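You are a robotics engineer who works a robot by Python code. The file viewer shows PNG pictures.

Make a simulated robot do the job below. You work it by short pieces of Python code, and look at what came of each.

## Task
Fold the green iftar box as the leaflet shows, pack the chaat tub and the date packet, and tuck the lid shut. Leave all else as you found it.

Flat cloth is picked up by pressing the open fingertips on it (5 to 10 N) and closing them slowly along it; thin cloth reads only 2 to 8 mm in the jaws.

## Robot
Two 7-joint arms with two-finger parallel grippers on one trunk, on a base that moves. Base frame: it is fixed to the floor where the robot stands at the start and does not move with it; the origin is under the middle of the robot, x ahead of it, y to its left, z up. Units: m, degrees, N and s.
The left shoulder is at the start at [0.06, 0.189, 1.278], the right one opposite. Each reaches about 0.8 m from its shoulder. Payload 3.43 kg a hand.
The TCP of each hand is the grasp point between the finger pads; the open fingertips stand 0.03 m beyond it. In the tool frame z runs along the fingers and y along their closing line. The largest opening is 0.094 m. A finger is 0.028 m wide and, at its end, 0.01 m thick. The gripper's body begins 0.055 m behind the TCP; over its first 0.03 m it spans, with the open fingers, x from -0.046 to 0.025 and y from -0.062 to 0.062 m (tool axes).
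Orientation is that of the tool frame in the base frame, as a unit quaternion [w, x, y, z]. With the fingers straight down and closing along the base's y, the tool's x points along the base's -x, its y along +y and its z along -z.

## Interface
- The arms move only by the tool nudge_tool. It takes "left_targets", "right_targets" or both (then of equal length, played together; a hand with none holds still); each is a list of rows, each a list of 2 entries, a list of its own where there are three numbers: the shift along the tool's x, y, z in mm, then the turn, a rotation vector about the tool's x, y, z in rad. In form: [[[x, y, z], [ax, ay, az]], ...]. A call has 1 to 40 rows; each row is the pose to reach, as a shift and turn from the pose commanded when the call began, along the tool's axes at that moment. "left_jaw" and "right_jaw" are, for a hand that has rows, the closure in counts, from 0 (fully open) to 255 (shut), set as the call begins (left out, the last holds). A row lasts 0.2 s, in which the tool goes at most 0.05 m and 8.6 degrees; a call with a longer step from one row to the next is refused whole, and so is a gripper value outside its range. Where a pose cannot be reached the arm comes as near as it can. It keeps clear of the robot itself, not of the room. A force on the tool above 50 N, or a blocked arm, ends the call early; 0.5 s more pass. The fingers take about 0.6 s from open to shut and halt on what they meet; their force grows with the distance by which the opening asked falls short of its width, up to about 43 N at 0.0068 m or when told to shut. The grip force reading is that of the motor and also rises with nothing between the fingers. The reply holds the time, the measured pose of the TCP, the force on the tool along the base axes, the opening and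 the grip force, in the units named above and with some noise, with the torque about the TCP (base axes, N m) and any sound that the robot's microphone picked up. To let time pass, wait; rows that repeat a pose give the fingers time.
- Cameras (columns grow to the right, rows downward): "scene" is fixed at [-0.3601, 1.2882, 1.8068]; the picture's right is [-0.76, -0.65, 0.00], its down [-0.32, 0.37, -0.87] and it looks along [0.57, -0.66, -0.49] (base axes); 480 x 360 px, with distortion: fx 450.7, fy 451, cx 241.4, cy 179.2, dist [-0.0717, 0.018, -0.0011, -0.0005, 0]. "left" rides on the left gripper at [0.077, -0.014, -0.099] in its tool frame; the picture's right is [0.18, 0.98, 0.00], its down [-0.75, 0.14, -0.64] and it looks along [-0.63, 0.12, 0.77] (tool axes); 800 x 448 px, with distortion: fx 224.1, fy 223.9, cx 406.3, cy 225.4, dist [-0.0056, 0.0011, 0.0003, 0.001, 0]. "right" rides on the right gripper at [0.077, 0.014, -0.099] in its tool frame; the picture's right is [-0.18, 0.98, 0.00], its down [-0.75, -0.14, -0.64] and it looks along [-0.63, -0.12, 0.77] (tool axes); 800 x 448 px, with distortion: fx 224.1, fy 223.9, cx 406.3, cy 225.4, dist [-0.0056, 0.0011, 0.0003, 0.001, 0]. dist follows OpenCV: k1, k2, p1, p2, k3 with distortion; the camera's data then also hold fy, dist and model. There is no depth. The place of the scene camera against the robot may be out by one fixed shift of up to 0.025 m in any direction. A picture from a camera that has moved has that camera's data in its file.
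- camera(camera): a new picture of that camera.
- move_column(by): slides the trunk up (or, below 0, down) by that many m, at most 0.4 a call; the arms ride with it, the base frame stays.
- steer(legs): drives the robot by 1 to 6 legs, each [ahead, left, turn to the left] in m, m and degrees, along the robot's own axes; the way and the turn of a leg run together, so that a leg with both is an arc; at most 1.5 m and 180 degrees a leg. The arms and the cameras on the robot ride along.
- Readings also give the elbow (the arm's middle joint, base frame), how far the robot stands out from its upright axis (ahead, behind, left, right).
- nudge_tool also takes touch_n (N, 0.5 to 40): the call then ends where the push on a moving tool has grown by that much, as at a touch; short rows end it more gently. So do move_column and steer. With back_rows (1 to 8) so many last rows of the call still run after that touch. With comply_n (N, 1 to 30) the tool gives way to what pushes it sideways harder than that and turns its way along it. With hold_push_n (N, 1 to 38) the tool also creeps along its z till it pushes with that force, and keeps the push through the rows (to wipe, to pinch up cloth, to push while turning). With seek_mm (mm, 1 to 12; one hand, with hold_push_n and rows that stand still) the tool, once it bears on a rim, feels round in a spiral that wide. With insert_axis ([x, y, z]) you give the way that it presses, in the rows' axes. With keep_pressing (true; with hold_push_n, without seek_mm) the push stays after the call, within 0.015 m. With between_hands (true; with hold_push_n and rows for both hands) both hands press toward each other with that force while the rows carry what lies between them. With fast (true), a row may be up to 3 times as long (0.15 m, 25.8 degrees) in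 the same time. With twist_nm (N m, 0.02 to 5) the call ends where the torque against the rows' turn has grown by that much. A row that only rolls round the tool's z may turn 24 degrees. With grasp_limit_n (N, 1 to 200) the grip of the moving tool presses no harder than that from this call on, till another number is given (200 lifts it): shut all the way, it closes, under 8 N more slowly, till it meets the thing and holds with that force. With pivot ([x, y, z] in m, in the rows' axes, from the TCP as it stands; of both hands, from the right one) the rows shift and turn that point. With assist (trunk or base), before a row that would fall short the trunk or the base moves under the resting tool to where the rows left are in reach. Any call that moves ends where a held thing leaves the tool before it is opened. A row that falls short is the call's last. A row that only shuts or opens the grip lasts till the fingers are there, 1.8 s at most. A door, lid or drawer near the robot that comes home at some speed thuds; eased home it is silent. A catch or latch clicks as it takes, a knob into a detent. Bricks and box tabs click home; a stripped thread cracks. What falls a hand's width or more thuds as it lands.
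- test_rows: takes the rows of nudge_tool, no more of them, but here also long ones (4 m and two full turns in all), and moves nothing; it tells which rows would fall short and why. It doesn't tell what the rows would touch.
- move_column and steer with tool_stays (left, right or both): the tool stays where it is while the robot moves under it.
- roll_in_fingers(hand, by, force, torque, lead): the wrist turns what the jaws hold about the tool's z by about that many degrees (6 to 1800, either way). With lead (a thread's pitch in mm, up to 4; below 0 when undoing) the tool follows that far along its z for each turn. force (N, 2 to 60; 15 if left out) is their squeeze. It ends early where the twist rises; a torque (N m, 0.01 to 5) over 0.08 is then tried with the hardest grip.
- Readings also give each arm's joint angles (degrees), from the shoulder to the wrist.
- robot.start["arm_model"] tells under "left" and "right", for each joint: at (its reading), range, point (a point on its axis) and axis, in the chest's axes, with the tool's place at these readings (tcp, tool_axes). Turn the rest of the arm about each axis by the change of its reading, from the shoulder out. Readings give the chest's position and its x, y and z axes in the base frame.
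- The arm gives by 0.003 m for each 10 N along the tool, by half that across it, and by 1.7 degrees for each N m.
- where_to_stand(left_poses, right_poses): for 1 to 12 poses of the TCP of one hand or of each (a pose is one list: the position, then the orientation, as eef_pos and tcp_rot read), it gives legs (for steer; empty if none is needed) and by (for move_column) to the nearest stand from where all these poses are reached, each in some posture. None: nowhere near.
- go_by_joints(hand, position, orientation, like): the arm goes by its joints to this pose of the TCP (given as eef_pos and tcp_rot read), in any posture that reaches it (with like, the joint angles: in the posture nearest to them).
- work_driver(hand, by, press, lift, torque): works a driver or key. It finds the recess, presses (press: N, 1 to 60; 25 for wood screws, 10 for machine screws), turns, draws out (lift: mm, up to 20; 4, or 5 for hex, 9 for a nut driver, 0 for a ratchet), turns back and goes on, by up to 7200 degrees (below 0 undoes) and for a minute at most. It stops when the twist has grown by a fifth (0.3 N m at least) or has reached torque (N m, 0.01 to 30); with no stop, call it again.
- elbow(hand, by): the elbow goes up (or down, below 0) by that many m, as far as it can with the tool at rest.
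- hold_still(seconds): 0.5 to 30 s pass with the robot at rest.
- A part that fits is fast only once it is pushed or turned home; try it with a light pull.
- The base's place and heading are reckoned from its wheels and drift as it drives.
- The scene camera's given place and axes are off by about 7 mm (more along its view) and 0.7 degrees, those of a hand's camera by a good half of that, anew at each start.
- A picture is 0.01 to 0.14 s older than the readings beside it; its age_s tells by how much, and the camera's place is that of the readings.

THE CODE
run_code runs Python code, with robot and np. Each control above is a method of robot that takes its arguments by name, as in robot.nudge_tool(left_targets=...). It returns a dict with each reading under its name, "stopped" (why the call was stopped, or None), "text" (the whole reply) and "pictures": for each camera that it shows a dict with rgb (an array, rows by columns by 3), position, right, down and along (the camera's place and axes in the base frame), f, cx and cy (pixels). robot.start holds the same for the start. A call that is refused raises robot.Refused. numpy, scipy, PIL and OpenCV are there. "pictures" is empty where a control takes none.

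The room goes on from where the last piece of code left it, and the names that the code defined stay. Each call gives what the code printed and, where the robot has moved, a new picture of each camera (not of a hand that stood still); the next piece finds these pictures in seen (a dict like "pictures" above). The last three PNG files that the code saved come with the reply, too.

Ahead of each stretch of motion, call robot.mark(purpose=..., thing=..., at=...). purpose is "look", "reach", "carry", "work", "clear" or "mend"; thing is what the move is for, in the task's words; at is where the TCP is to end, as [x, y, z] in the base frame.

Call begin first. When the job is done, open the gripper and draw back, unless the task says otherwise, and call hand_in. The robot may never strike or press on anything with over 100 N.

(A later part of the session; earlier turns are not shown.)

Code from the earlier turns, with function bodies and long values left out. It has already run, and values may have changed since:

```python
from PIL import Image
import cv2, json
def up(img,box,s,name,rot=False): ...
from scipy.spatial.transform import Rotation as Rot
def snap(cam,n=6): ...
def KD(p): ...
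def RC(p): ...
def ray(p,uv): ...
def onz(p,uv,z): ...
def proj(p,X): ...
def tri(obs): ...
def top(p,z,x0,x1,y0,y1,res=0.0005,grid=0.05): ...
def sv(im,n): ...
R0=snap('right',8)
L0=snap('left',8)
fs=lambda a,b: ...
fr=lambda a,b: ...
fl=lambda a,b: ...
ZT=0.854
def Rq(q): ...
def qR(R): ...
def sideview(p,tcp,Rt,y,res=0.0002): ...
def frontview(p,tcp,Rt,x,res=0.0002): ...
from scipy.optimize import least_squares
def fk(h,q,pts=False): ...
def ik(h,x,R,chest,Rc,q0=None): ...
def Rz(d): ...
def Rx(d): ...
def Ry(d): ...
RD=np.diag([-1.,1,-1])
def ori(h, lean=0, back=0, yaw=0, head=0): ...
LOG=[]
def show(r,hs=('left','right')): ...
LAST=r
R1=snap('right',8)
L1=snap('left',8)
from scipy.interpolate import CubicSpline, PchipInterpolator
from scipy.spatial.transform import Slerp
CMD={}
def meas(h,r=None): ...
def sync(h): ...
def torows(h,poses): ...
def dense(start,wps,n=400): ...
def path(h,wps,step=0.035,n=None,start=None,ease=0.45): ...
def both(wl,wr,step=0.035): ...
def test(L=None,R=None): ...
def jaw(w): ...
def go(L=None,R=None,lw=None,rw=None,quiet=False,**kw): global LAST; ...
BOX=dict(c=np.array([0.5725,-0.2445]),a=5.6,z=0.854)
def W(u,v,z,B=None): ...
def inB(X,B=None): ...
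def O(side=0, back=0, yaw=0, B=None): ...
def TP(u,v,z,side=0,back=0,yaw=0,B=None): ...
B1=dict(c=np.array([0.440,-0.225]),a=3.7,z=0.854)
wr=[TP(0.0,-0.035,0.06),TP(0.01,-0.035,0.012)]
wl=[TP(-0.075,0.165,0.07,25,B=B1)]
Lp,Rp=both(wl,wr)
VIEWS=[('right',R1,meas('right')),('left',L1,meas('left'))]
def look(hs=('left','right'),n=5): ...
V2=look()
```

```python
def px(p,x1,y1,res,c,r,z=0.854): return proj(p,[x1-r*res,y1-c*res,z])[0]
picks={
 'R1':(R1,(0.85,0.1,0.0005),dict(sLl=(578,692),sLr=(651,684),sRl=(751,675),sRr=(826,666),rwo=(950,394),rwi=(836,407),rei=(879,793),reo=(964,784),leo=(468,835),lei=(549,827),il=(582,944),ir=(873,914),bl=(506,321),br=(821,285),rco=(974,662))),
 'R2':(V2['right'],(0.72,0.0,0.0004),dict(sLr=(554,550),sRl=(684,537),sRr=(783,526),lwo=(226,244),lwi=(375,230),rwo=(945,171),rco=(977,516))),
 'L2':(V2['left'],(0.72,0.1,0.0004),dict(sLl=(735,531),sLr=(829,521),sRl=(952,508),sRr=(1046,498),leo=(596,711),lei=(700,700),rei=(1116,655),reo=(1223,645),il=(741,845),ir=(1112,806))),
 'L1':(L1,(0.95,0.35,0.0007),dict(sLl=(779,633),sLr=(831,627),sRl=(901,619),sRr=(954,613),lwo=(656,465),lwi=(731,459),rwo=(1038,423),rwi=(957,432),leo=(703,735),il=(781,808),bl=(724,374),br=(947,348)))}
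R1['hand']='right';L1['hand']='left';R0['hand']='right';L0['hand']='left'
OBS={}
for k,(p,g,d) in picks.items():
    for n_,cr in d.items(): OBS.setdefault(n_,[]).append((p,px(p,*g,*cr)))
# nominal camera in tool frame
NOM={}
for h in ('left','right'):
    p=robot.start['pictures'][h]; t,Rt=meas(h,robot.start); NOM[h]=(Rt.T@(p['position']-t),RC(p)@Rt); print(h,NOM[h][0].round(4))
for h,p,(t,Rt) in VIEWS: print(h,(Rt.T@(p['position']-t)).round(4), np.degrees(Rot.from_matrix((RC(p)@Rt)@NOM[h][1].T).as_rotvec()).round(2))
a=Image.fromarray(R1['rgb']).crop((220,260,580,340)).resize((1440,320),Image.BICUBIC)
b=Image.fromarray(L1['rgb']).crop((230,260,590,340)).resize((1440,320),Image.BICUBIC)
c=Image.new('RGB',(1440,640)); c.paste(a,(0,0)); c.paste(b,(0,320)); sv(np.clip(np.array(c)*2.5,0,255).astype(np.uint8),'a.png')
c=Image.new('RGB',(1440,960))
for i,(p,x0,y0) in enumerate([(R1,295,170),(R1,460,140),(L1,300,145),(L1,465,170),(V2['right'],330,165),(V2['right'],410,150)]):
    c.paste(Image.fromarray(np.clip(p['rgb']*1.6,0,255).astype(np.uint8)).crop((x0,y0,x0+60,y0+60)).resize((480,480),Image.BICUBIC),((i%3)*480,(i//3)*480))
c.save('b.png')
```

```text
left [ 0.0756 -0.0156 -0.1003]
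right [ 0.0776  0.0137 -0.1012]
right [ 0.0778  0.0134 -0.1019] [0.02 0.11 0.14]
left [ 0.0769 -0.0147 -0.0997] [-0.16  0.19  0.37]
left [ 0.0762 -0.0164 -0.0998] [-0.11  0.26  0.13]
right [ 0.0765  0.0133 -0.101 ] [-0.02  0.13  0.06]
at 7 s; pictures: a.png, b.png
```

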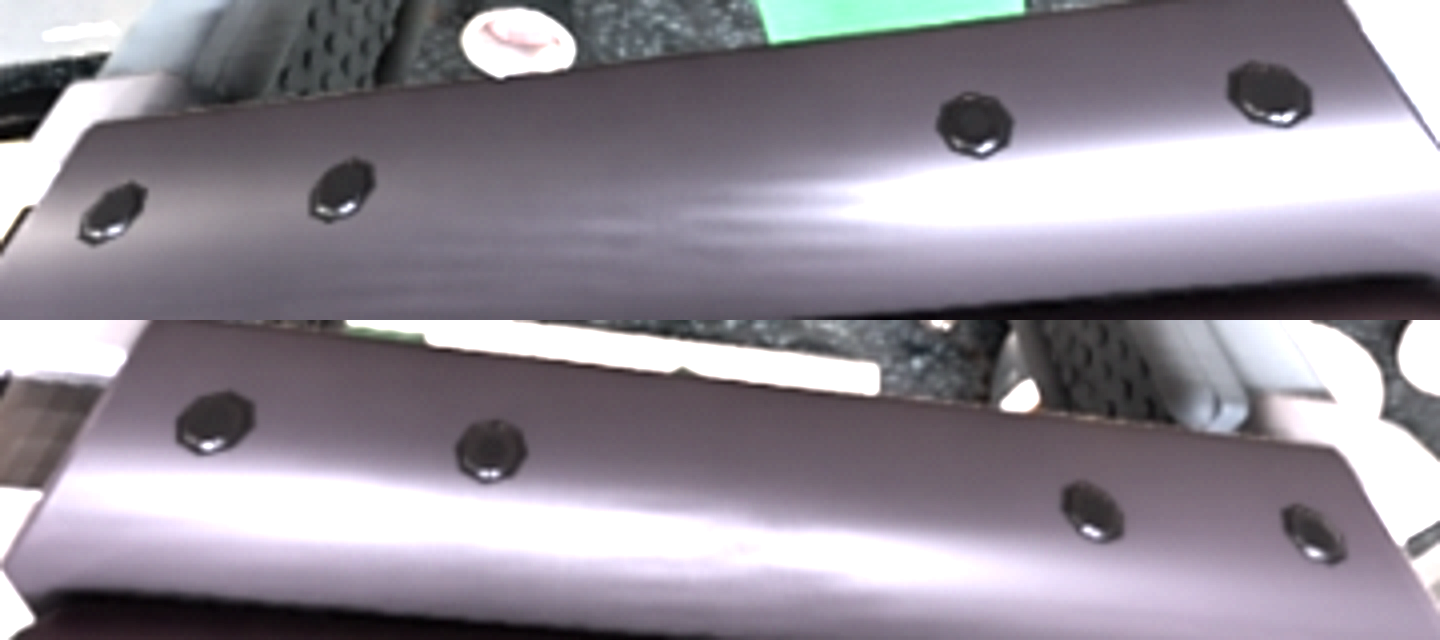

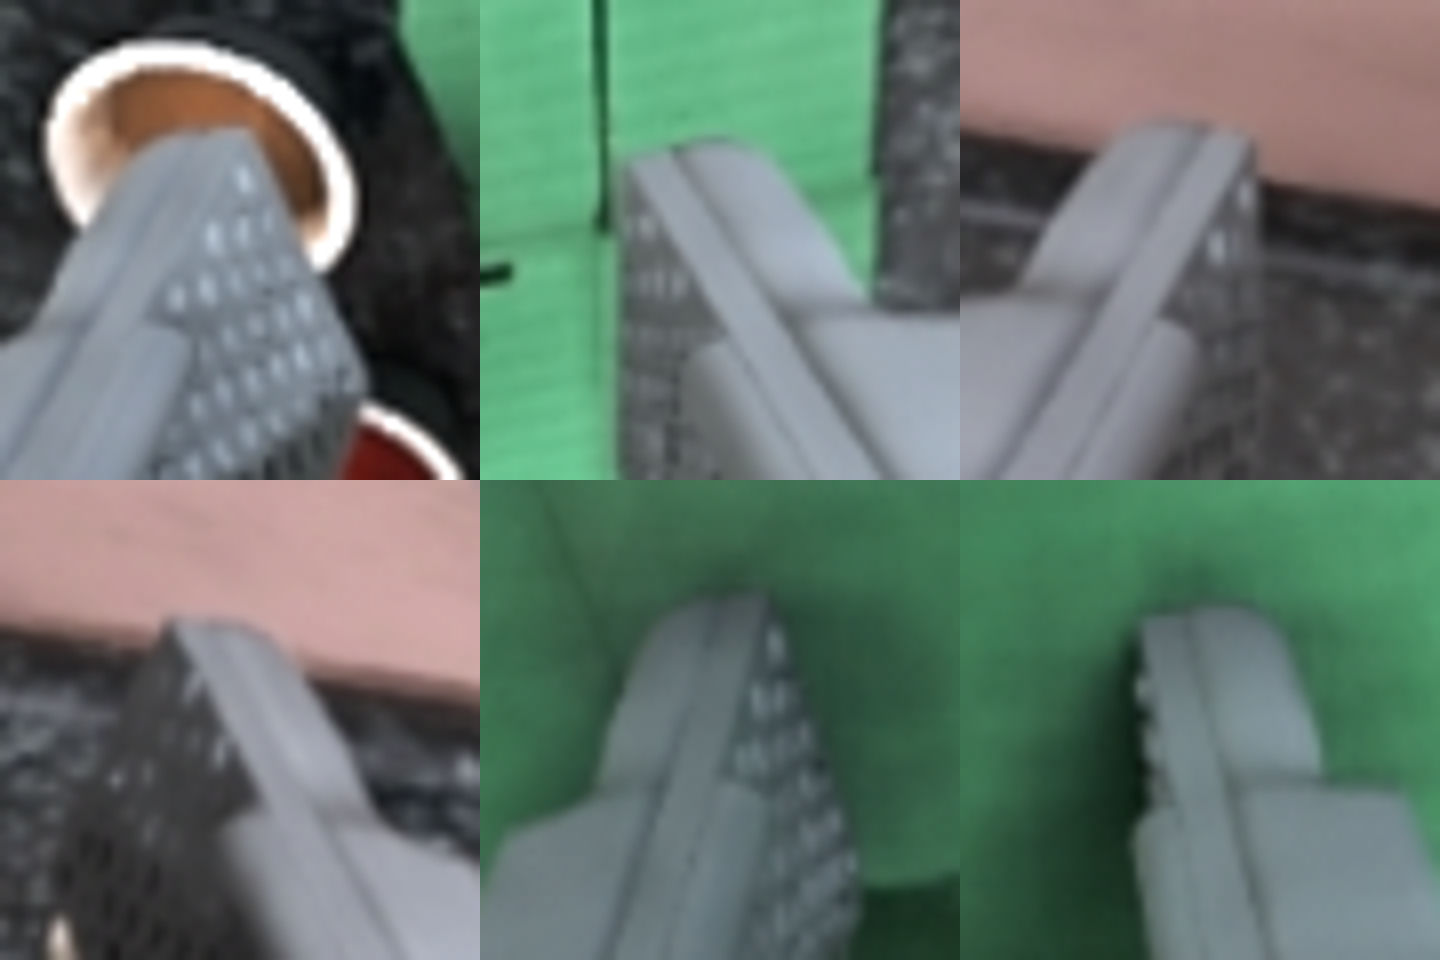

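```python
print([robot.camera(camera='right')['pictures']['right']['position'] for i in range(3)])
CN={'right':np.array([0.077,0.014,-0.099]),'left':np.array([0.077,-0.014,-0.099])}
RN={}
for h in ('left','right'):
    RN[h]=Rot.from_matrix([RC(p)@Rt for hh,p,(t,Rt) in VIEWS if hh==h]+[NOM[h][1]]).mean().as_matrix()
    print(RN[h].round(4), np.mean([Rt.T@(p['position']-t) for hh,p,(t,Rt) in VIEWS if hh==h]+[NOM[h][0]],0))
def tool_of(p):
    h=p['hand']; Rt=RC(p).T@RN[h]; U,_,Vt=np.linalg.svd(Rt); Rt=U@Vt
    return p['position']-Rt@CN[h],Rt
def corr(p,c):
    t,Rt=tool_of(p); h=p['hand']; q=dict(p); q['position']=t+Rt@(CN[h]+c[:3])
    M=Rot.from_rotvec(c[3:]).as_matrix()@RN[h]@Rt.T; q['right'],q['down'],q['along']=M; return q
def toolcam(h,c):
    q=dict(R1); q['position']=CN[h]+c[:3]; q['right'],q['down'],q['along']=Rot.from_rotvec(c[3:]).as_matrix()@RN[h]; return q
FT=[('right',1,-0.047,(325.5,185.5)),('right',-1,-0.047,(340.75,218.25)),('right',1,0.047,(477.25,159.5)),('left',1,-0.047,(336.25,161.4)),('left',1,0.047,(485.1,186.75)),('left',-1,0.047,(471.75,217.6)),
    ('right',1,-0.02,(365.4,178.5)),('right',-1,-0.02,(377,214.5)),('right',1,0.02,(432,166.5))]
SC={'right':np.array([(112,213),(342,190),(975,125),(1270,94)])/4+(219.5,259.5),'left':np.array([(215,103),(491,131),(1093,192),(1315,214)])/4+(229.5,259.5)}
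names=list(OBS)
def unpack(x): return {'right':x[:6],'left':x[6:12]},x[12],x[13:17],x[17:19],x[19:].reshape(-1,2)
def res(x):
    C,z,s,ft,Pn=unpack(x); o=[]
    for h in C: o+=list(C[h][:3]/0.004)+list(C[h][3:]/0.008)
    o+=[(z-0.8627)/0.0015,(ft[0]-0.0135)/0.001,(ft[1]-0.0297)/0.0005]
    cc={}
    for n_,P_ in zip(names,Pn):
        for p,uv in OBS[n_]:
            if id(p) not in cc: cc[id(p)]=corr(p,C[p['hand']])
            o+=list((proj(cc[id(p)],np.r_[P_,z])[0]-uv)/0.5)
    tc={h:toolcam(h,C[h]) for h in C}
    for h,sx,y,uv in FT: o+=list((proj(tc[h],[sx*ft[0],y,ft[1]])[0]-uv)/0.7)
    for h in C: o+=list((proj(tc[h],[[s[0],yy,s[1]] for yy in (-s[2],-s[3],s[3],s[2])])-SC[h]).ravel()/0.4)
    return np.array(o)
x0=np.r_[np.zeros(12),0.8627,0.025,-0.06,0.04,0.025,0.0135,0.0297,np.array([onz(OBS[n_][0][0],OBS[n_][0][1],0.8627)[0,:2] for n_ in names]).ravel()]
s=least_squares(res,x0,loss='soft_l1',x_scale=0.001); C,z,sc,ft,Pn=unpack(s.x)
print({h:(C[h][:3]*1000).round(1).tolist()+np.degrees(C[h][3:]).round(2).tolist() for h in C},z,sc,ft,np.sqrt(np.mean(s.fun**2)))
print(s.fun.round(1))
PT=dict(zip(names,Pn))
for n_ in names: print(n_,PT[n_].round(4))
CAL=C
```

```text
[array([ 0.5066, -0.2731,  0.9948]), array([ 0.5066, -0.2731,  0.9948]), array([ 0.5066, -0.2731,  0.9948])]
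[[ 1.837e-01  9.830e-01 -2.000e-04]
 [-7.548e-01  1.409e-01 -6.406e-01]
 [-6.297e-01  1.178e-01  7.678e-01]] [ 0.0762341  -0.01558592 -0.09990839]
[[-0.1834  0.983   0.    ]
 [-0.754  -0.1407 -0.6416]
 [-0.6307 -0.1177  0.767 ]] [ 0.07729941  0.01345905 -0.10139245]
{'right': [-3.2, 1.5, 0.9, -0.18, -0.24, 0.12], 'left': [-0.0, -2.0, -0.1, 0.44, 0.26, -0.23]} 0.8649705363556857 [ 0.02482503 -0.06622011  0.03783937  0.02074839] [0.0133217  0.02688008] 0.8728226872266497
[-0.8  0.4  0.2 -0.4 -0.5  0.3 -0.  -0.5 -0.   1.   0.6 -0.5  1.5 -0.2
 -5.6 -0.2  0.   0.7  0.2 -0.6  0.1 -0.4 -0.2 -0.1 -0.   1.4  0.6 -0.4
 -0.   0.3  0.3 -0.2 -0.   0.8  0.3 -0.4 -0.2  0.2  0.  -0.2 -0.1  0.6
  0.6 -0.1  0.1  0.4 -0.7 -0.4  0.3  0.7 -0.3  0.2  0.1 -0.1 -0.1 -0.2
 -0.1  0.2  0.  -0.4 -0.5  0.2  0.5  0.1 -0.2 -0.1 -0.2 -0.1  0.7 -0.3
 -0.   0.3  0.   1.2  1.3  0.4  0.3 -4.2 -1.3 -0.1  0.2  0.2 -0.2  0.1
  0.2 -0.  -0.2 -0.7 -0.2  0.6 -0.1  1.2  1.7 -0.2 -0.1 -0.3 -0.3  1.8
 -0.3  0.2  0.1 -0.6  0.2  0.4 -0.5  0.4 -0.5  0.7 -0.1 -0.2  0.6  0.4
 -0.6 -1.9  1.   2.3 -0.5  1.6 -3.1 -0.6  1.  -0.2  0.6  0.3  0.1  0.2
 -0.2 -0.5 -0.1 -0.3 -0.2  0.   0.   0.1 -0.1 -0.  -0.1]
sLl [ 0.4992 -0.1885]
sLr [ 0.503  -0.2239]
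sRl [ 0.508  -0.2716]
sRr [ 0.5121 -0.3078]
rwo [ 0.642  -0.3664]
rwi [ 0.6368 -0.312 ]
rei [ 0.451  -0.3339]
reo [ 0.4551 -0.3749]
leo [ 0.43   -0.1355]
lei [ 0.4341 -0.1749]
il [ 0.3786 -0.19  ]
ir [ 0.3928 -0.3313]
bl [ 0.6779 -0.153 ]
br [ 0.6947 -0.3054]
rco [ 0.5161 -0.3787]
lwo [ 0.6145 -0.1035]
lwi [ 0.6199 -0.1579]
at 7 s; pictures: none, as the robot has not moved
```

```python
def cp(p): return corr(p,CAL[p['hand']]) if 'hand' in p else p
def meas(h,r=None):
    p=robot.camera(camera=h)['pictures'][h]; p['hand']=h; return tool_of(p)
for h in ('left','right'): print(h,meas(h)[0],CMD[h][0],LAST[h+'_eef_pos'])
ZC=0.865
def btop(p,B,z=0,u0=-0.2,u1=0.1,v0=-0.16,v1=0.16,res=0.0003,grid=0.02,gain=1.3):
    p=cp(p); us=np.arange(u1,u0,-res); vs=np.arange(v1,v0,-res); V,U=np.meshgrid(vs,us)
    X=np.c_[U.ravel(),V.ravel(),np.full(U.size,z)]@Rz(B['a']).T+np.r_[B['c'],B['z']]
    uv=proj(p,X).astype(np.float32); im=cv2.remap(p['rgb'],uv[:,0].reshape(U.shape),uv[:,1].reshape(U.shape),cv2.INTER_CUBIC)
    im=np.clip(im*gain,0,255).astype(np.uint8)
    for u in np.arange(np.ceil(u0/grid)*grid,u1,grid):
        r=int(round((u1-u)/res)); cv2.putText(im,f'{u*1000:.0f}',(2,r+4),0,0.4,(255,255,0),1)
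        for v in np.arange(np.ceil(v0/grid)*grid,v1,grid): cv2.drawMarker(im,(int(round((v1-v)/res)),r),(255,255,0),cv2.MARKER_CROSS,4,1)
    for v in np.arange(np.ceil(v0/grid)*grid,v1,grid): cv2.putText(im,f'{v*1000:.0f}',(int(round((v1-v)/res))-12,12),0,0.4,(255,255,0),1)
    return im
BOX=dict(c=np.array([0.5645,-0.2417]),a=6.0,z=ZC)
for n_ in names: print(n_,(inB(np.r_[PT[n_],ZC])[:2]*1000).round(1))
sv(btop(R1,BOX,u1=0.14),'a.png'); sv(btop(V2['left'],BOX),'b.png'); sv(btop(L1,BOX,u1=0.33,res=0.0005),'c.png')
```

```text
left [ 0.35388748 -0.05484938  0.95200718] [ 0.35369032 -0.05253173  0.95118923] [0.353, -0.0528, 0.9502]
right [ 0.58440156 -0.27932362  0.89563254] [ 0.5847 -0.2793  0.8939] [0.5847, -0.2793, 0.8939]
sLl [-59.3  59.7]
sLr [-59.3  24.1]
sRl [-59.4 -23.8]
sRr [-59.  -60.3]
rwo [  64.1 -132.1]
rwi [ 64.6 -77.5]
rei [-122.5  -79.8]
reo [-122.7 -121. ]
leo [-122.7  119.7]
lei [-122.7   80.1]
il [-179.5   70.9]
ir [-180.1  -71.1]
bl [122.   76.4]
br [122.9 -76.9]
rco [ -62.5 -131.2]
lwo [ 64.1 132.3]
lwi [63.9 77.6]
at 7 s; pictures: a.png, b.png, c.png
```

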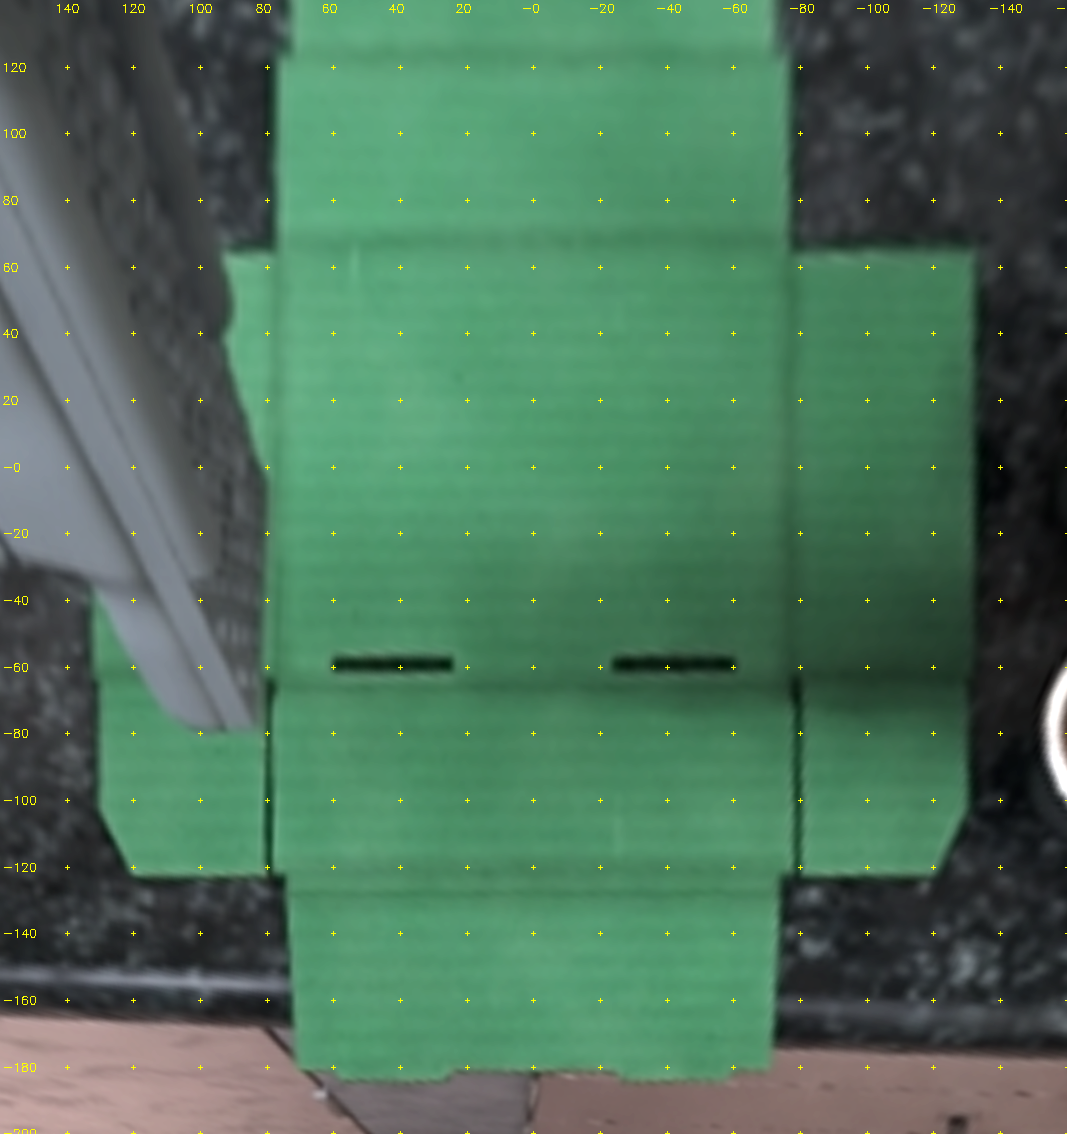

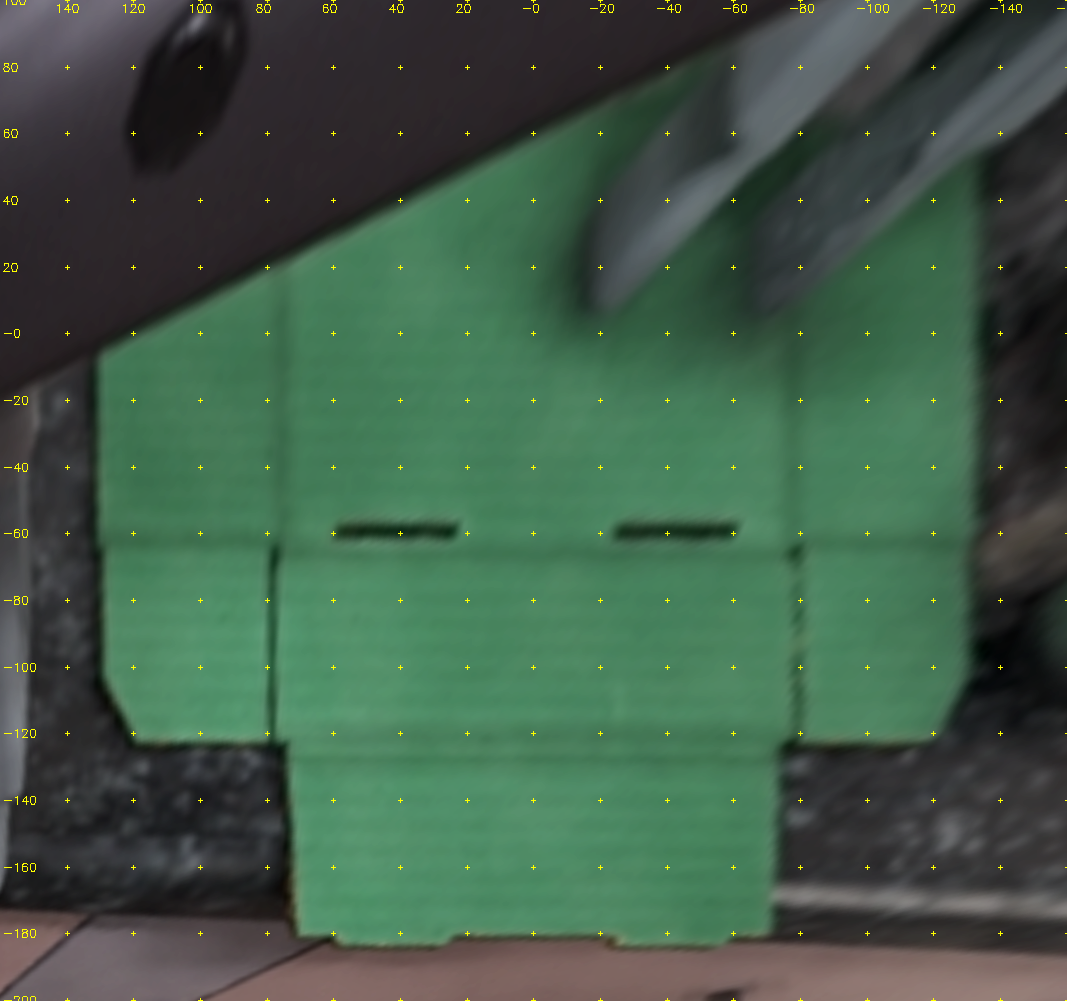

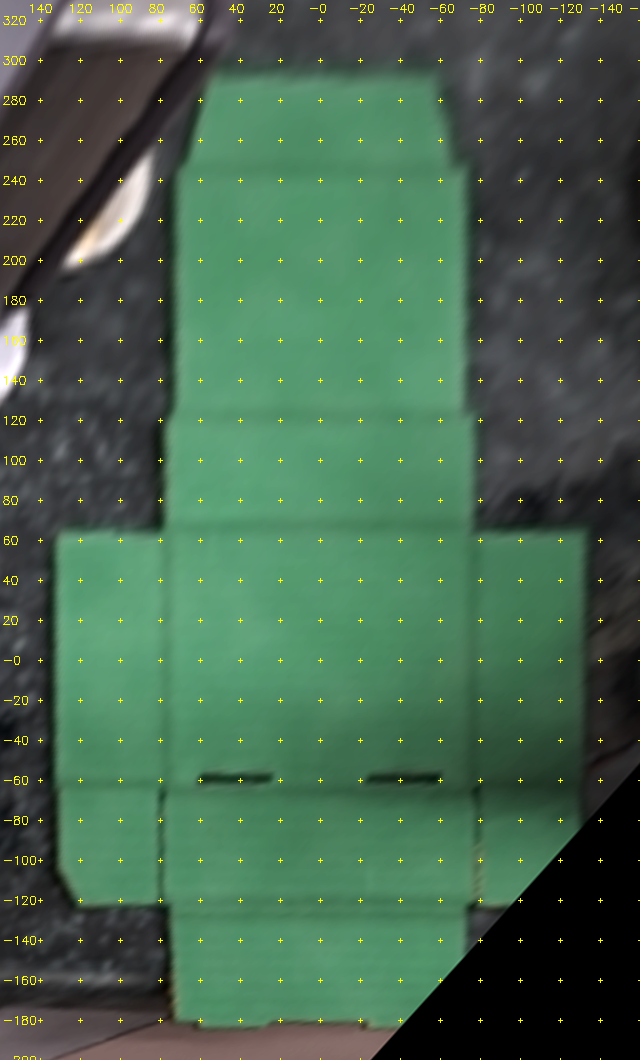

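```python
B1=dict(c=np.array([0.4357,-0.225]),a=3.5,z=ZC)
sync('right'); p,R=CMD['right']; pb=inB(p); print(pb)
goal=(W(*pb,B=B1),Rz(B1['a']-BOX['a'])@R)
rows=[CMD['right']]*2+path('right',[goal],n=11,ease=0.7)
robot.mark(purpose='work',thing='green iftar box',at=goal[0].tolist())
r=go(R=rows,hold_push_n=6,keep_pressing=True)
V3=look()
sv(btop(V3['left'],B1),'a.png'); sv(btop(V3['right'],B1,u0=-0.1),'b.png')
```

```text
[ 0.0158598  -0.03949779  0.03063254]
t 10.4 stopped: None
right [0.4535, -0.2636, 0.8925] F [3.0, -1.7, 5.8] T [0.1, -0.08, -0.08] w 0.0399 g 0.1 q [-22.3, 54.2, 27.3, 88.9, -0.5, 9.4, 23.1]
  err mm [ 0.4 -1.7 -0.3] deg [-0.1 -0.2 -0.2]
  >> right joints allow a turn about the tool's z of: [150.0, -190.0]
at 10 s; pictures: scene, right, a.png, b.png
```

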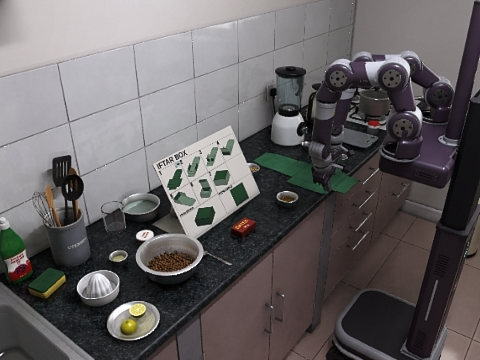

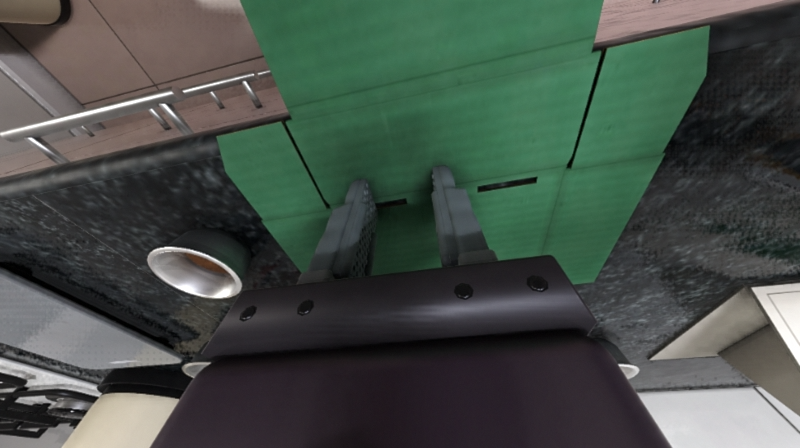

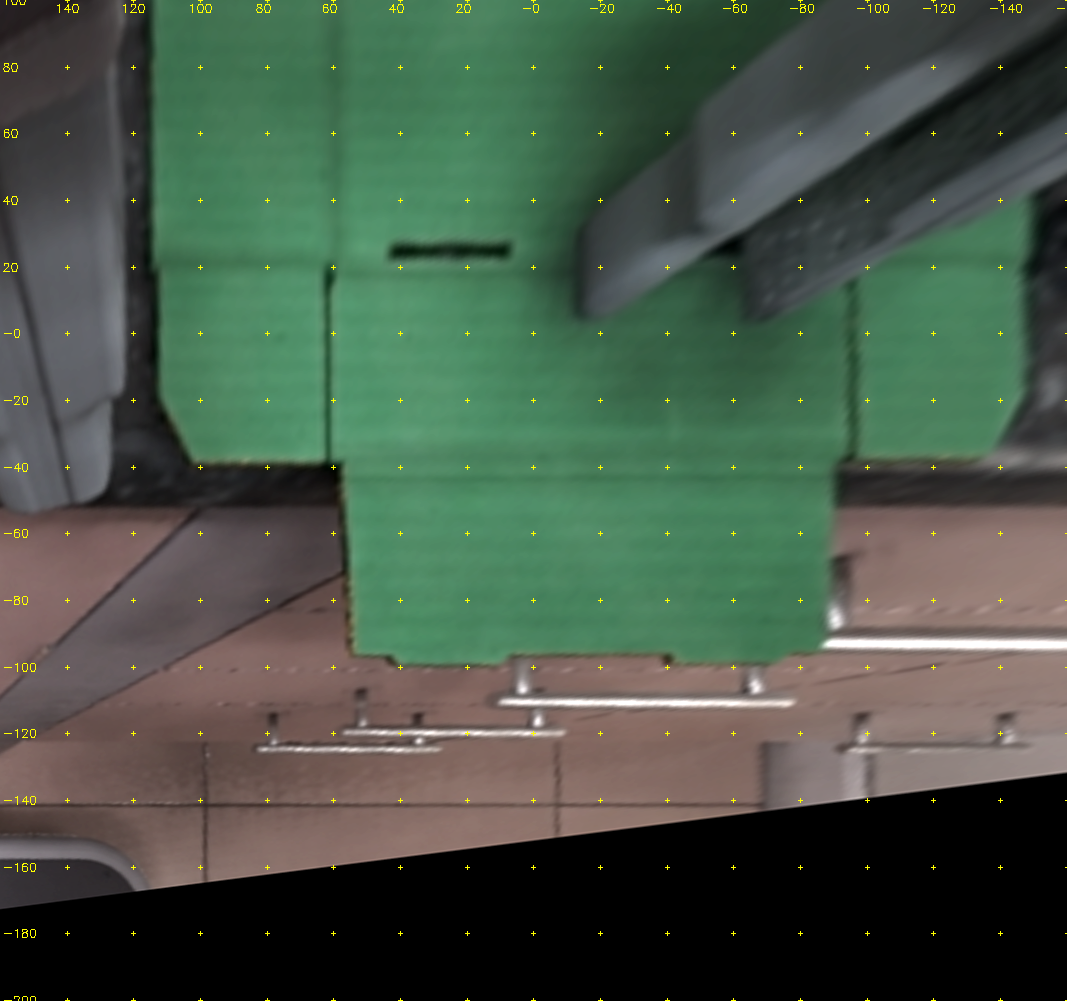

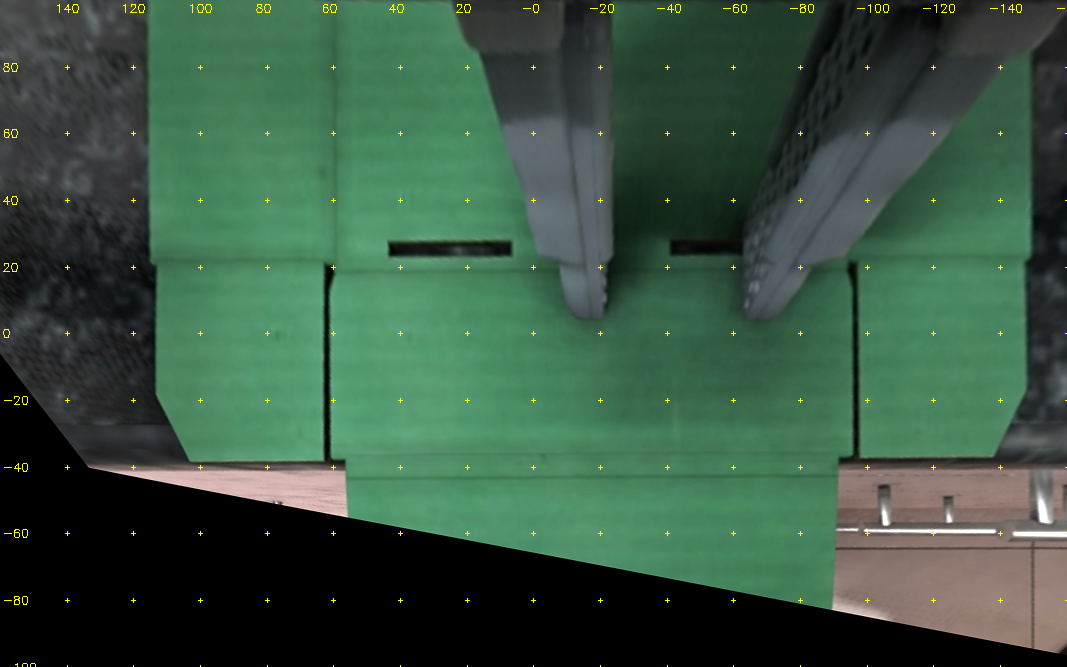

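```python
def hinge(pt,ax,deg):
    R=Rot.from_rotvec(np.array(ax,float)*np.radians(deg)).as_matrix(); pt=np.array(pt,float); T=np.eye(4); T[:3,:3]=R; T[:3,3]=pt-R@pt; return T
HZ=-0.75
def panels(A):
    g=lambda k:A.get(k,0.)
    T={'base':np.eye(4)}
    T['L']=hinge((0,76.5,HZ),(1,0,0),g('L')); T['R']=hinge((0,-76.5,HZ),(-1,0,0),g('R'))
    T['eL']=T['L']@hinge((-63,0,HZ),(0,1,0),g('eL')); T['eR']=T['R']@hinge((-63,0,HZ),(0,1,0),g('eR'))
    T['F']=hinge((-66,0,HZ),(0,1,0),g('F')); T['S']=T['F']@hinge((-120.5,0,HZ),(0,1,0),g('S')); T['I']=T['S']@hinge((-127.5,0,HZ),(0,1,0),g('I'))
    T['B']=hinge((67.5,0,HZ),(0,-1,0),g('B')); T['D']=T['B']@hinge((122.5,0,HZ),(0,-1,0),g('D')); T['T']=T['D']@hinge((246,0,HZ),(0,-1,0),g('T'))
    return T
rect=lambda u0,u1,v0,v1:[(u0,v0),(u1,v0),(u1,v1),(u0,v1)]
ear=[(-63,80),(-122.7,80),(-122.7,120),(-102,130.3),(-63,130.3)]
POLY={'base':[rect(-66,67.5,-76.5,76.5),rect(-61.2,-57.3,23.8,60.2),rect(-61.2,-57.3,-60.2,-23.8)],'L':[rect(-63,64.3,76.5,132)],'R':[rect(-63,64.3,-76.5,-132)],
 'eL':[ear],'eR':[[(a,-b) for a,b in ear]],'F':[rect(-120.5,-66,-77.7,77.7)],'S':[rect(-127.5,-120.5,-73.7,73.7)],
 'I':[[(-127.5,73.7),(-180.3,71),(-180.3,59),(-183.3,57),(-183.3,27),(-180.3,25),(-180.3,-25),(-183.3,-27),(-183.3,-57),(-180.3,-59),(-180.3,-71),(-127.5,-73.7)]],
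 'B':[rect(67.5,122.5,-76.7,76.7)],'D':[rect(122.5,246,-72.5,72.5)],'T':[[(246,68),(293,58),(293,-58),(246,-68)]]}
def MP(k,uv,A,B,w=0.):
    uv=np.array(uv,float).reshape(-1,2); X=(np.c_[uv,np.full(len(uv),w),np.ones(len(uv))]@panels(A)[k].T)[:,:3]/1000
    Rb=Rz(B['a'])@Ry(B.get('p',0))@Rx(B.get('r',0))
    return X@Rb.T+np.r_[B['c'],B['z']]
def overlay(p,A,B,box=None,s=2,gain=1.4,rot=True,keys=None,draw=True):
    q=cp(p); H,Wd=p['rgb'].shape[:2]; box=box or (0,0,Wd,H)
    im=np.array(Image.fromarray(np.clip(p['rgb']*gain,0,255).astype(np.uint8)).crop(box).resize((int((box[2]-box[0])*s),int((box[3]-box[1])*s)),Image.BICUBIC))
    if draw:
      for k in (keys or POLY):
        for pl in POLY[k]:
            pl=np.array(pl+[pl[0]],float)
            for a,b in zip(pl[:-1],pl[1:]):
                n=max(2,int(np.linalg.norm(a-b)/3)); uv=(proj(q,MP(k,np.linspace(a,b,n),A,B))+0.5-box[:2])*s-0.5
                for x,y in uv:
                    if 0<=x<im.shape[1] and 0<=y<im.shape[0]: cv2.circle(im,(int(round(x)),int(round(y))),1,(255,60,60),-1)
    return im
ANG={}
BOX=dict(c=W(0.0849,-0.0172,0,B1)[:2],a=3.75,z=ZC); print(BOX)
sv(overlay(V3['right'],ANG,BOX,(180,0,740,300),2.5),'a.png'); sv(overlay(V3['left'],ANG,BOX,(150,40,450,290),4),'b.png')
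print(inB(meas('right')[0]),inB(meas('left')[0]),CMD['left'][0]-meas('left')[0])
wl=[TP(-0.05,0.153,0.035,5,0,-70),TP(-0.045,0.151,0.006,-1,0,-90)]
Lp=path('left',wl); print(len(Lp)); test(Lp)
```

```text
{'c': array([ 0.52149168, -0.2369849 ]), 'a': 3.75, 'z': 0.865}
[-0.06886397 -0.0237274   0.03035847] [-0.15552593  0.19271867  0.08701316] [-4.01793371e-06  2.31900576e-03 -8.23924750e-04]
19
every row is in reach
at 10 s; pictures: scene, a.png, b.png
```

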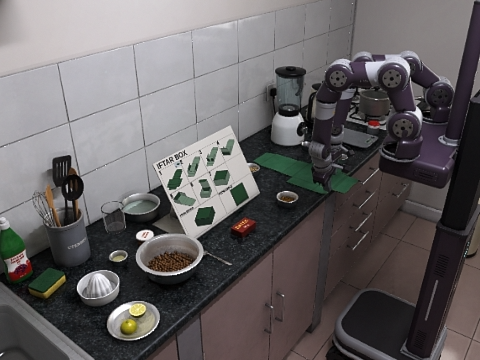

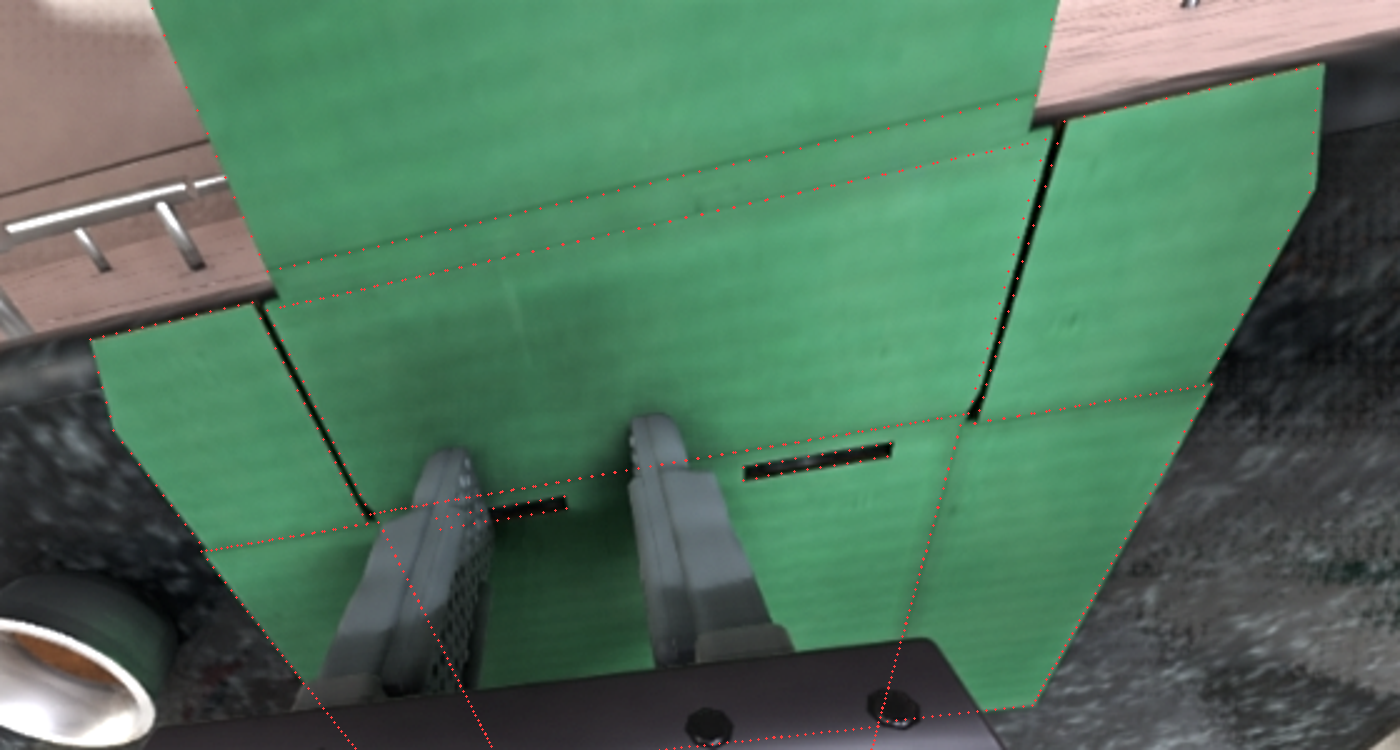

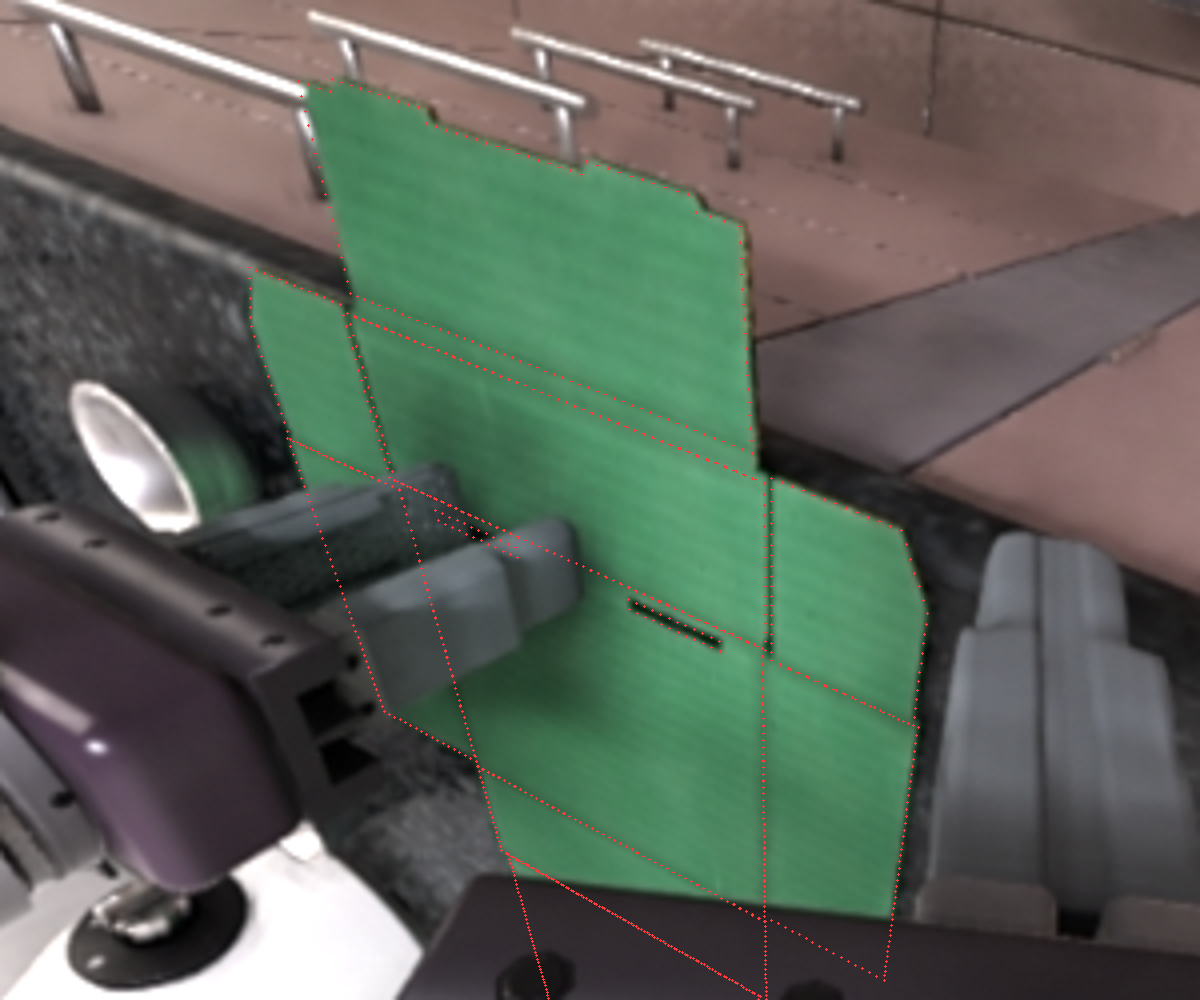

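```python
sync('left')
Lp=path('left',wl,step=0.04)
robot.mark(purpose='reach',thing='green iftar box, left wall',at=wl[-1][0].tolist())
r=go(Lp)
V4=look()
def fingers(im,p,h,box,s,w=0.0,col=(0,255,255)):
    t,R=meas(h); q=cp(p)
    for sg in (1,-1):
        y0,y1=sg*w/2,sg*(w/2+0.01)
        c=np.array([[0.014,y0,0.03],[0.014,y1,0.03],[-0.014,y1,0.03],[-0.014,y0,0.03]])
        for a,b in [(c[i],c[(i+1)%4]) for i in range(4)]+[(c[i],c[i]-[0,0,0.03]) for i in range(4)]:
            for x,y in (proj(q,np.linspace(a,b,10)@R.T+t)+0.5-box[:2])*s-0.5:
                if 0<=x<im.shape[1] and 0<=y<im.shape[0]: cv2.circle(im,(int(round(x)),int(round(y))),1,col,-1)
    return im
bx=(580,90,780,260); sv(fingers(overlay(V4['right'],ANG,BOX,bx,6,2),V4['right'],'left',bx,6),'a.png')
bx=(250,100,550,280); sv(fingers(overlay(V4['left'],ANG,BOX,bx,4,2),V4['left'],'left',bx,4),'b.png')
print(inB(meas('left')[0]))
```

```text
t 14.8 stopped: None
left [0.4656, -0.0878, 0.9003] F [0.5, -0.3, -0.5] T [-0.04, -0.01, 0.01] w 0.0 g 33.1 q [-10.2, 46.3, 40.5, 79.6, -4.3, 13.9, -75.3]
  err mm [-0.3  0.1  1.3] deg [-0.   0.2  0.2]
  >> left joints allow a turn about the tool's z of: [100.0, -240.0]
[-0.04533578  0.15062093  0.03733051]
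at 15 s; pictures: scene, left, a.png, b.png
```

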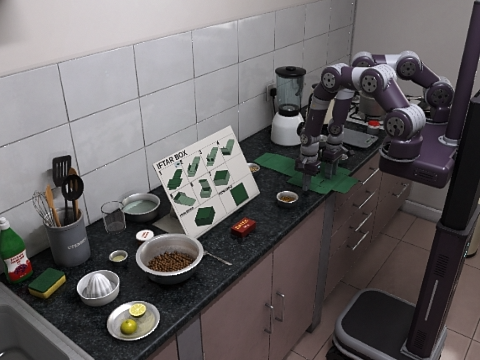

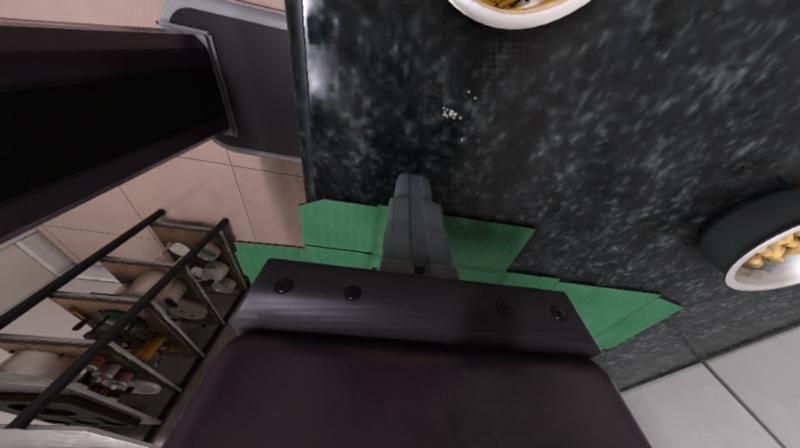

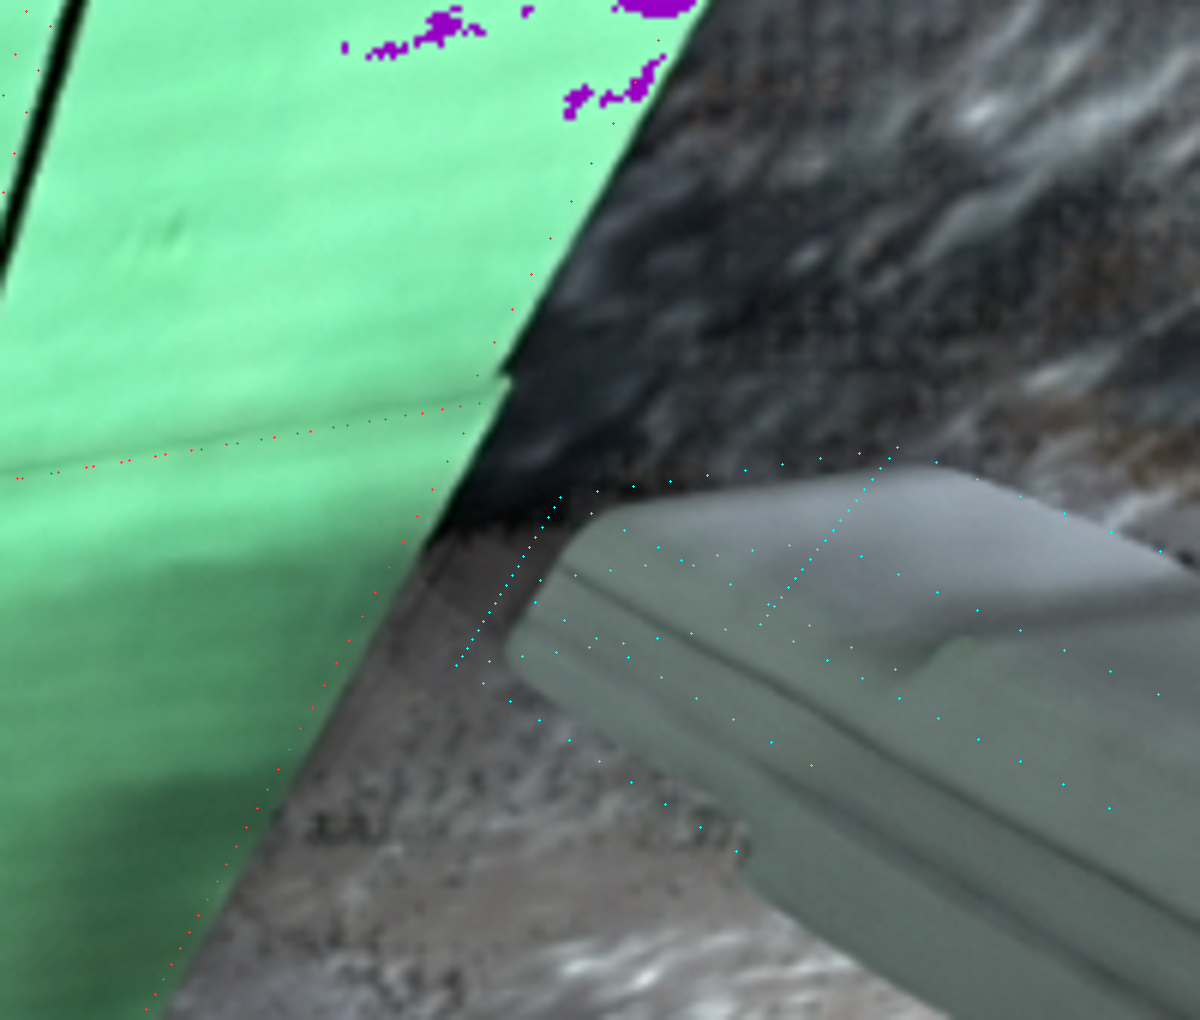

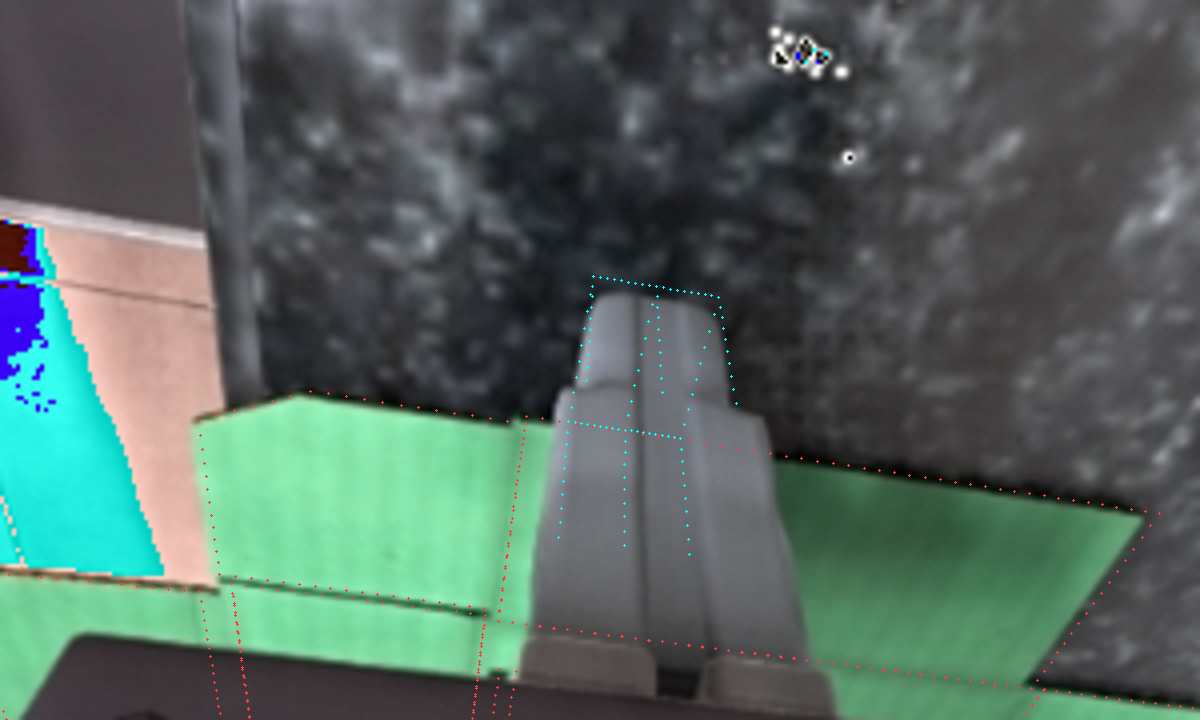

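```python
sync('left'); pb=inB(CMD['left'][0]); R_=CMD['left'][1]
rows=[(W(pb[0],v,z),R_) for v,z in [(0.1506,0.034),(0.1506,0.031),(0.1506,0.031),(0.1503,0.031),(0.149,0.031),(0.1475,0.031),(0.146,0.031),(0.1452,0.031),(0.1452,0.031),(0.1452,0.031)]]
robot.mark(purpose='work',thing='green iftar box, left wall',at=rows[-1][0].tolist())
r=go(rows,hold_push_n=2)
print(inB(meas('left')[0]),r['right_force'])
V5=look()
bx=(580,90,780,260); sv(fingers(overlay(V5['right'],ANG,BOX,bx,6,1.7),V5['right'],'left',bx,6),'a.png')
```

```text
t 17.0 stopped: None
left [0.4663, -0.0931, 0.8913] F [0.2, 3.0, 2.5] T [0.03, 0.0, 0.01] w 0.0 g 33.5 q [-11.0, 48.4, 40.4, 78.0, -4.6, 13.5, -74.1]
  err mm [ 0.5  0.4 -3.4] deg [-0.1 -0.   0.1]
  >> left joints allow a turn about the tool's z of: [100.0, -240.0]
[-0.04485346  0.14561234  0.0276189 ] [1.0, 0.4, 6.0]
at 17 s; pictures: scene, left, a.png
```

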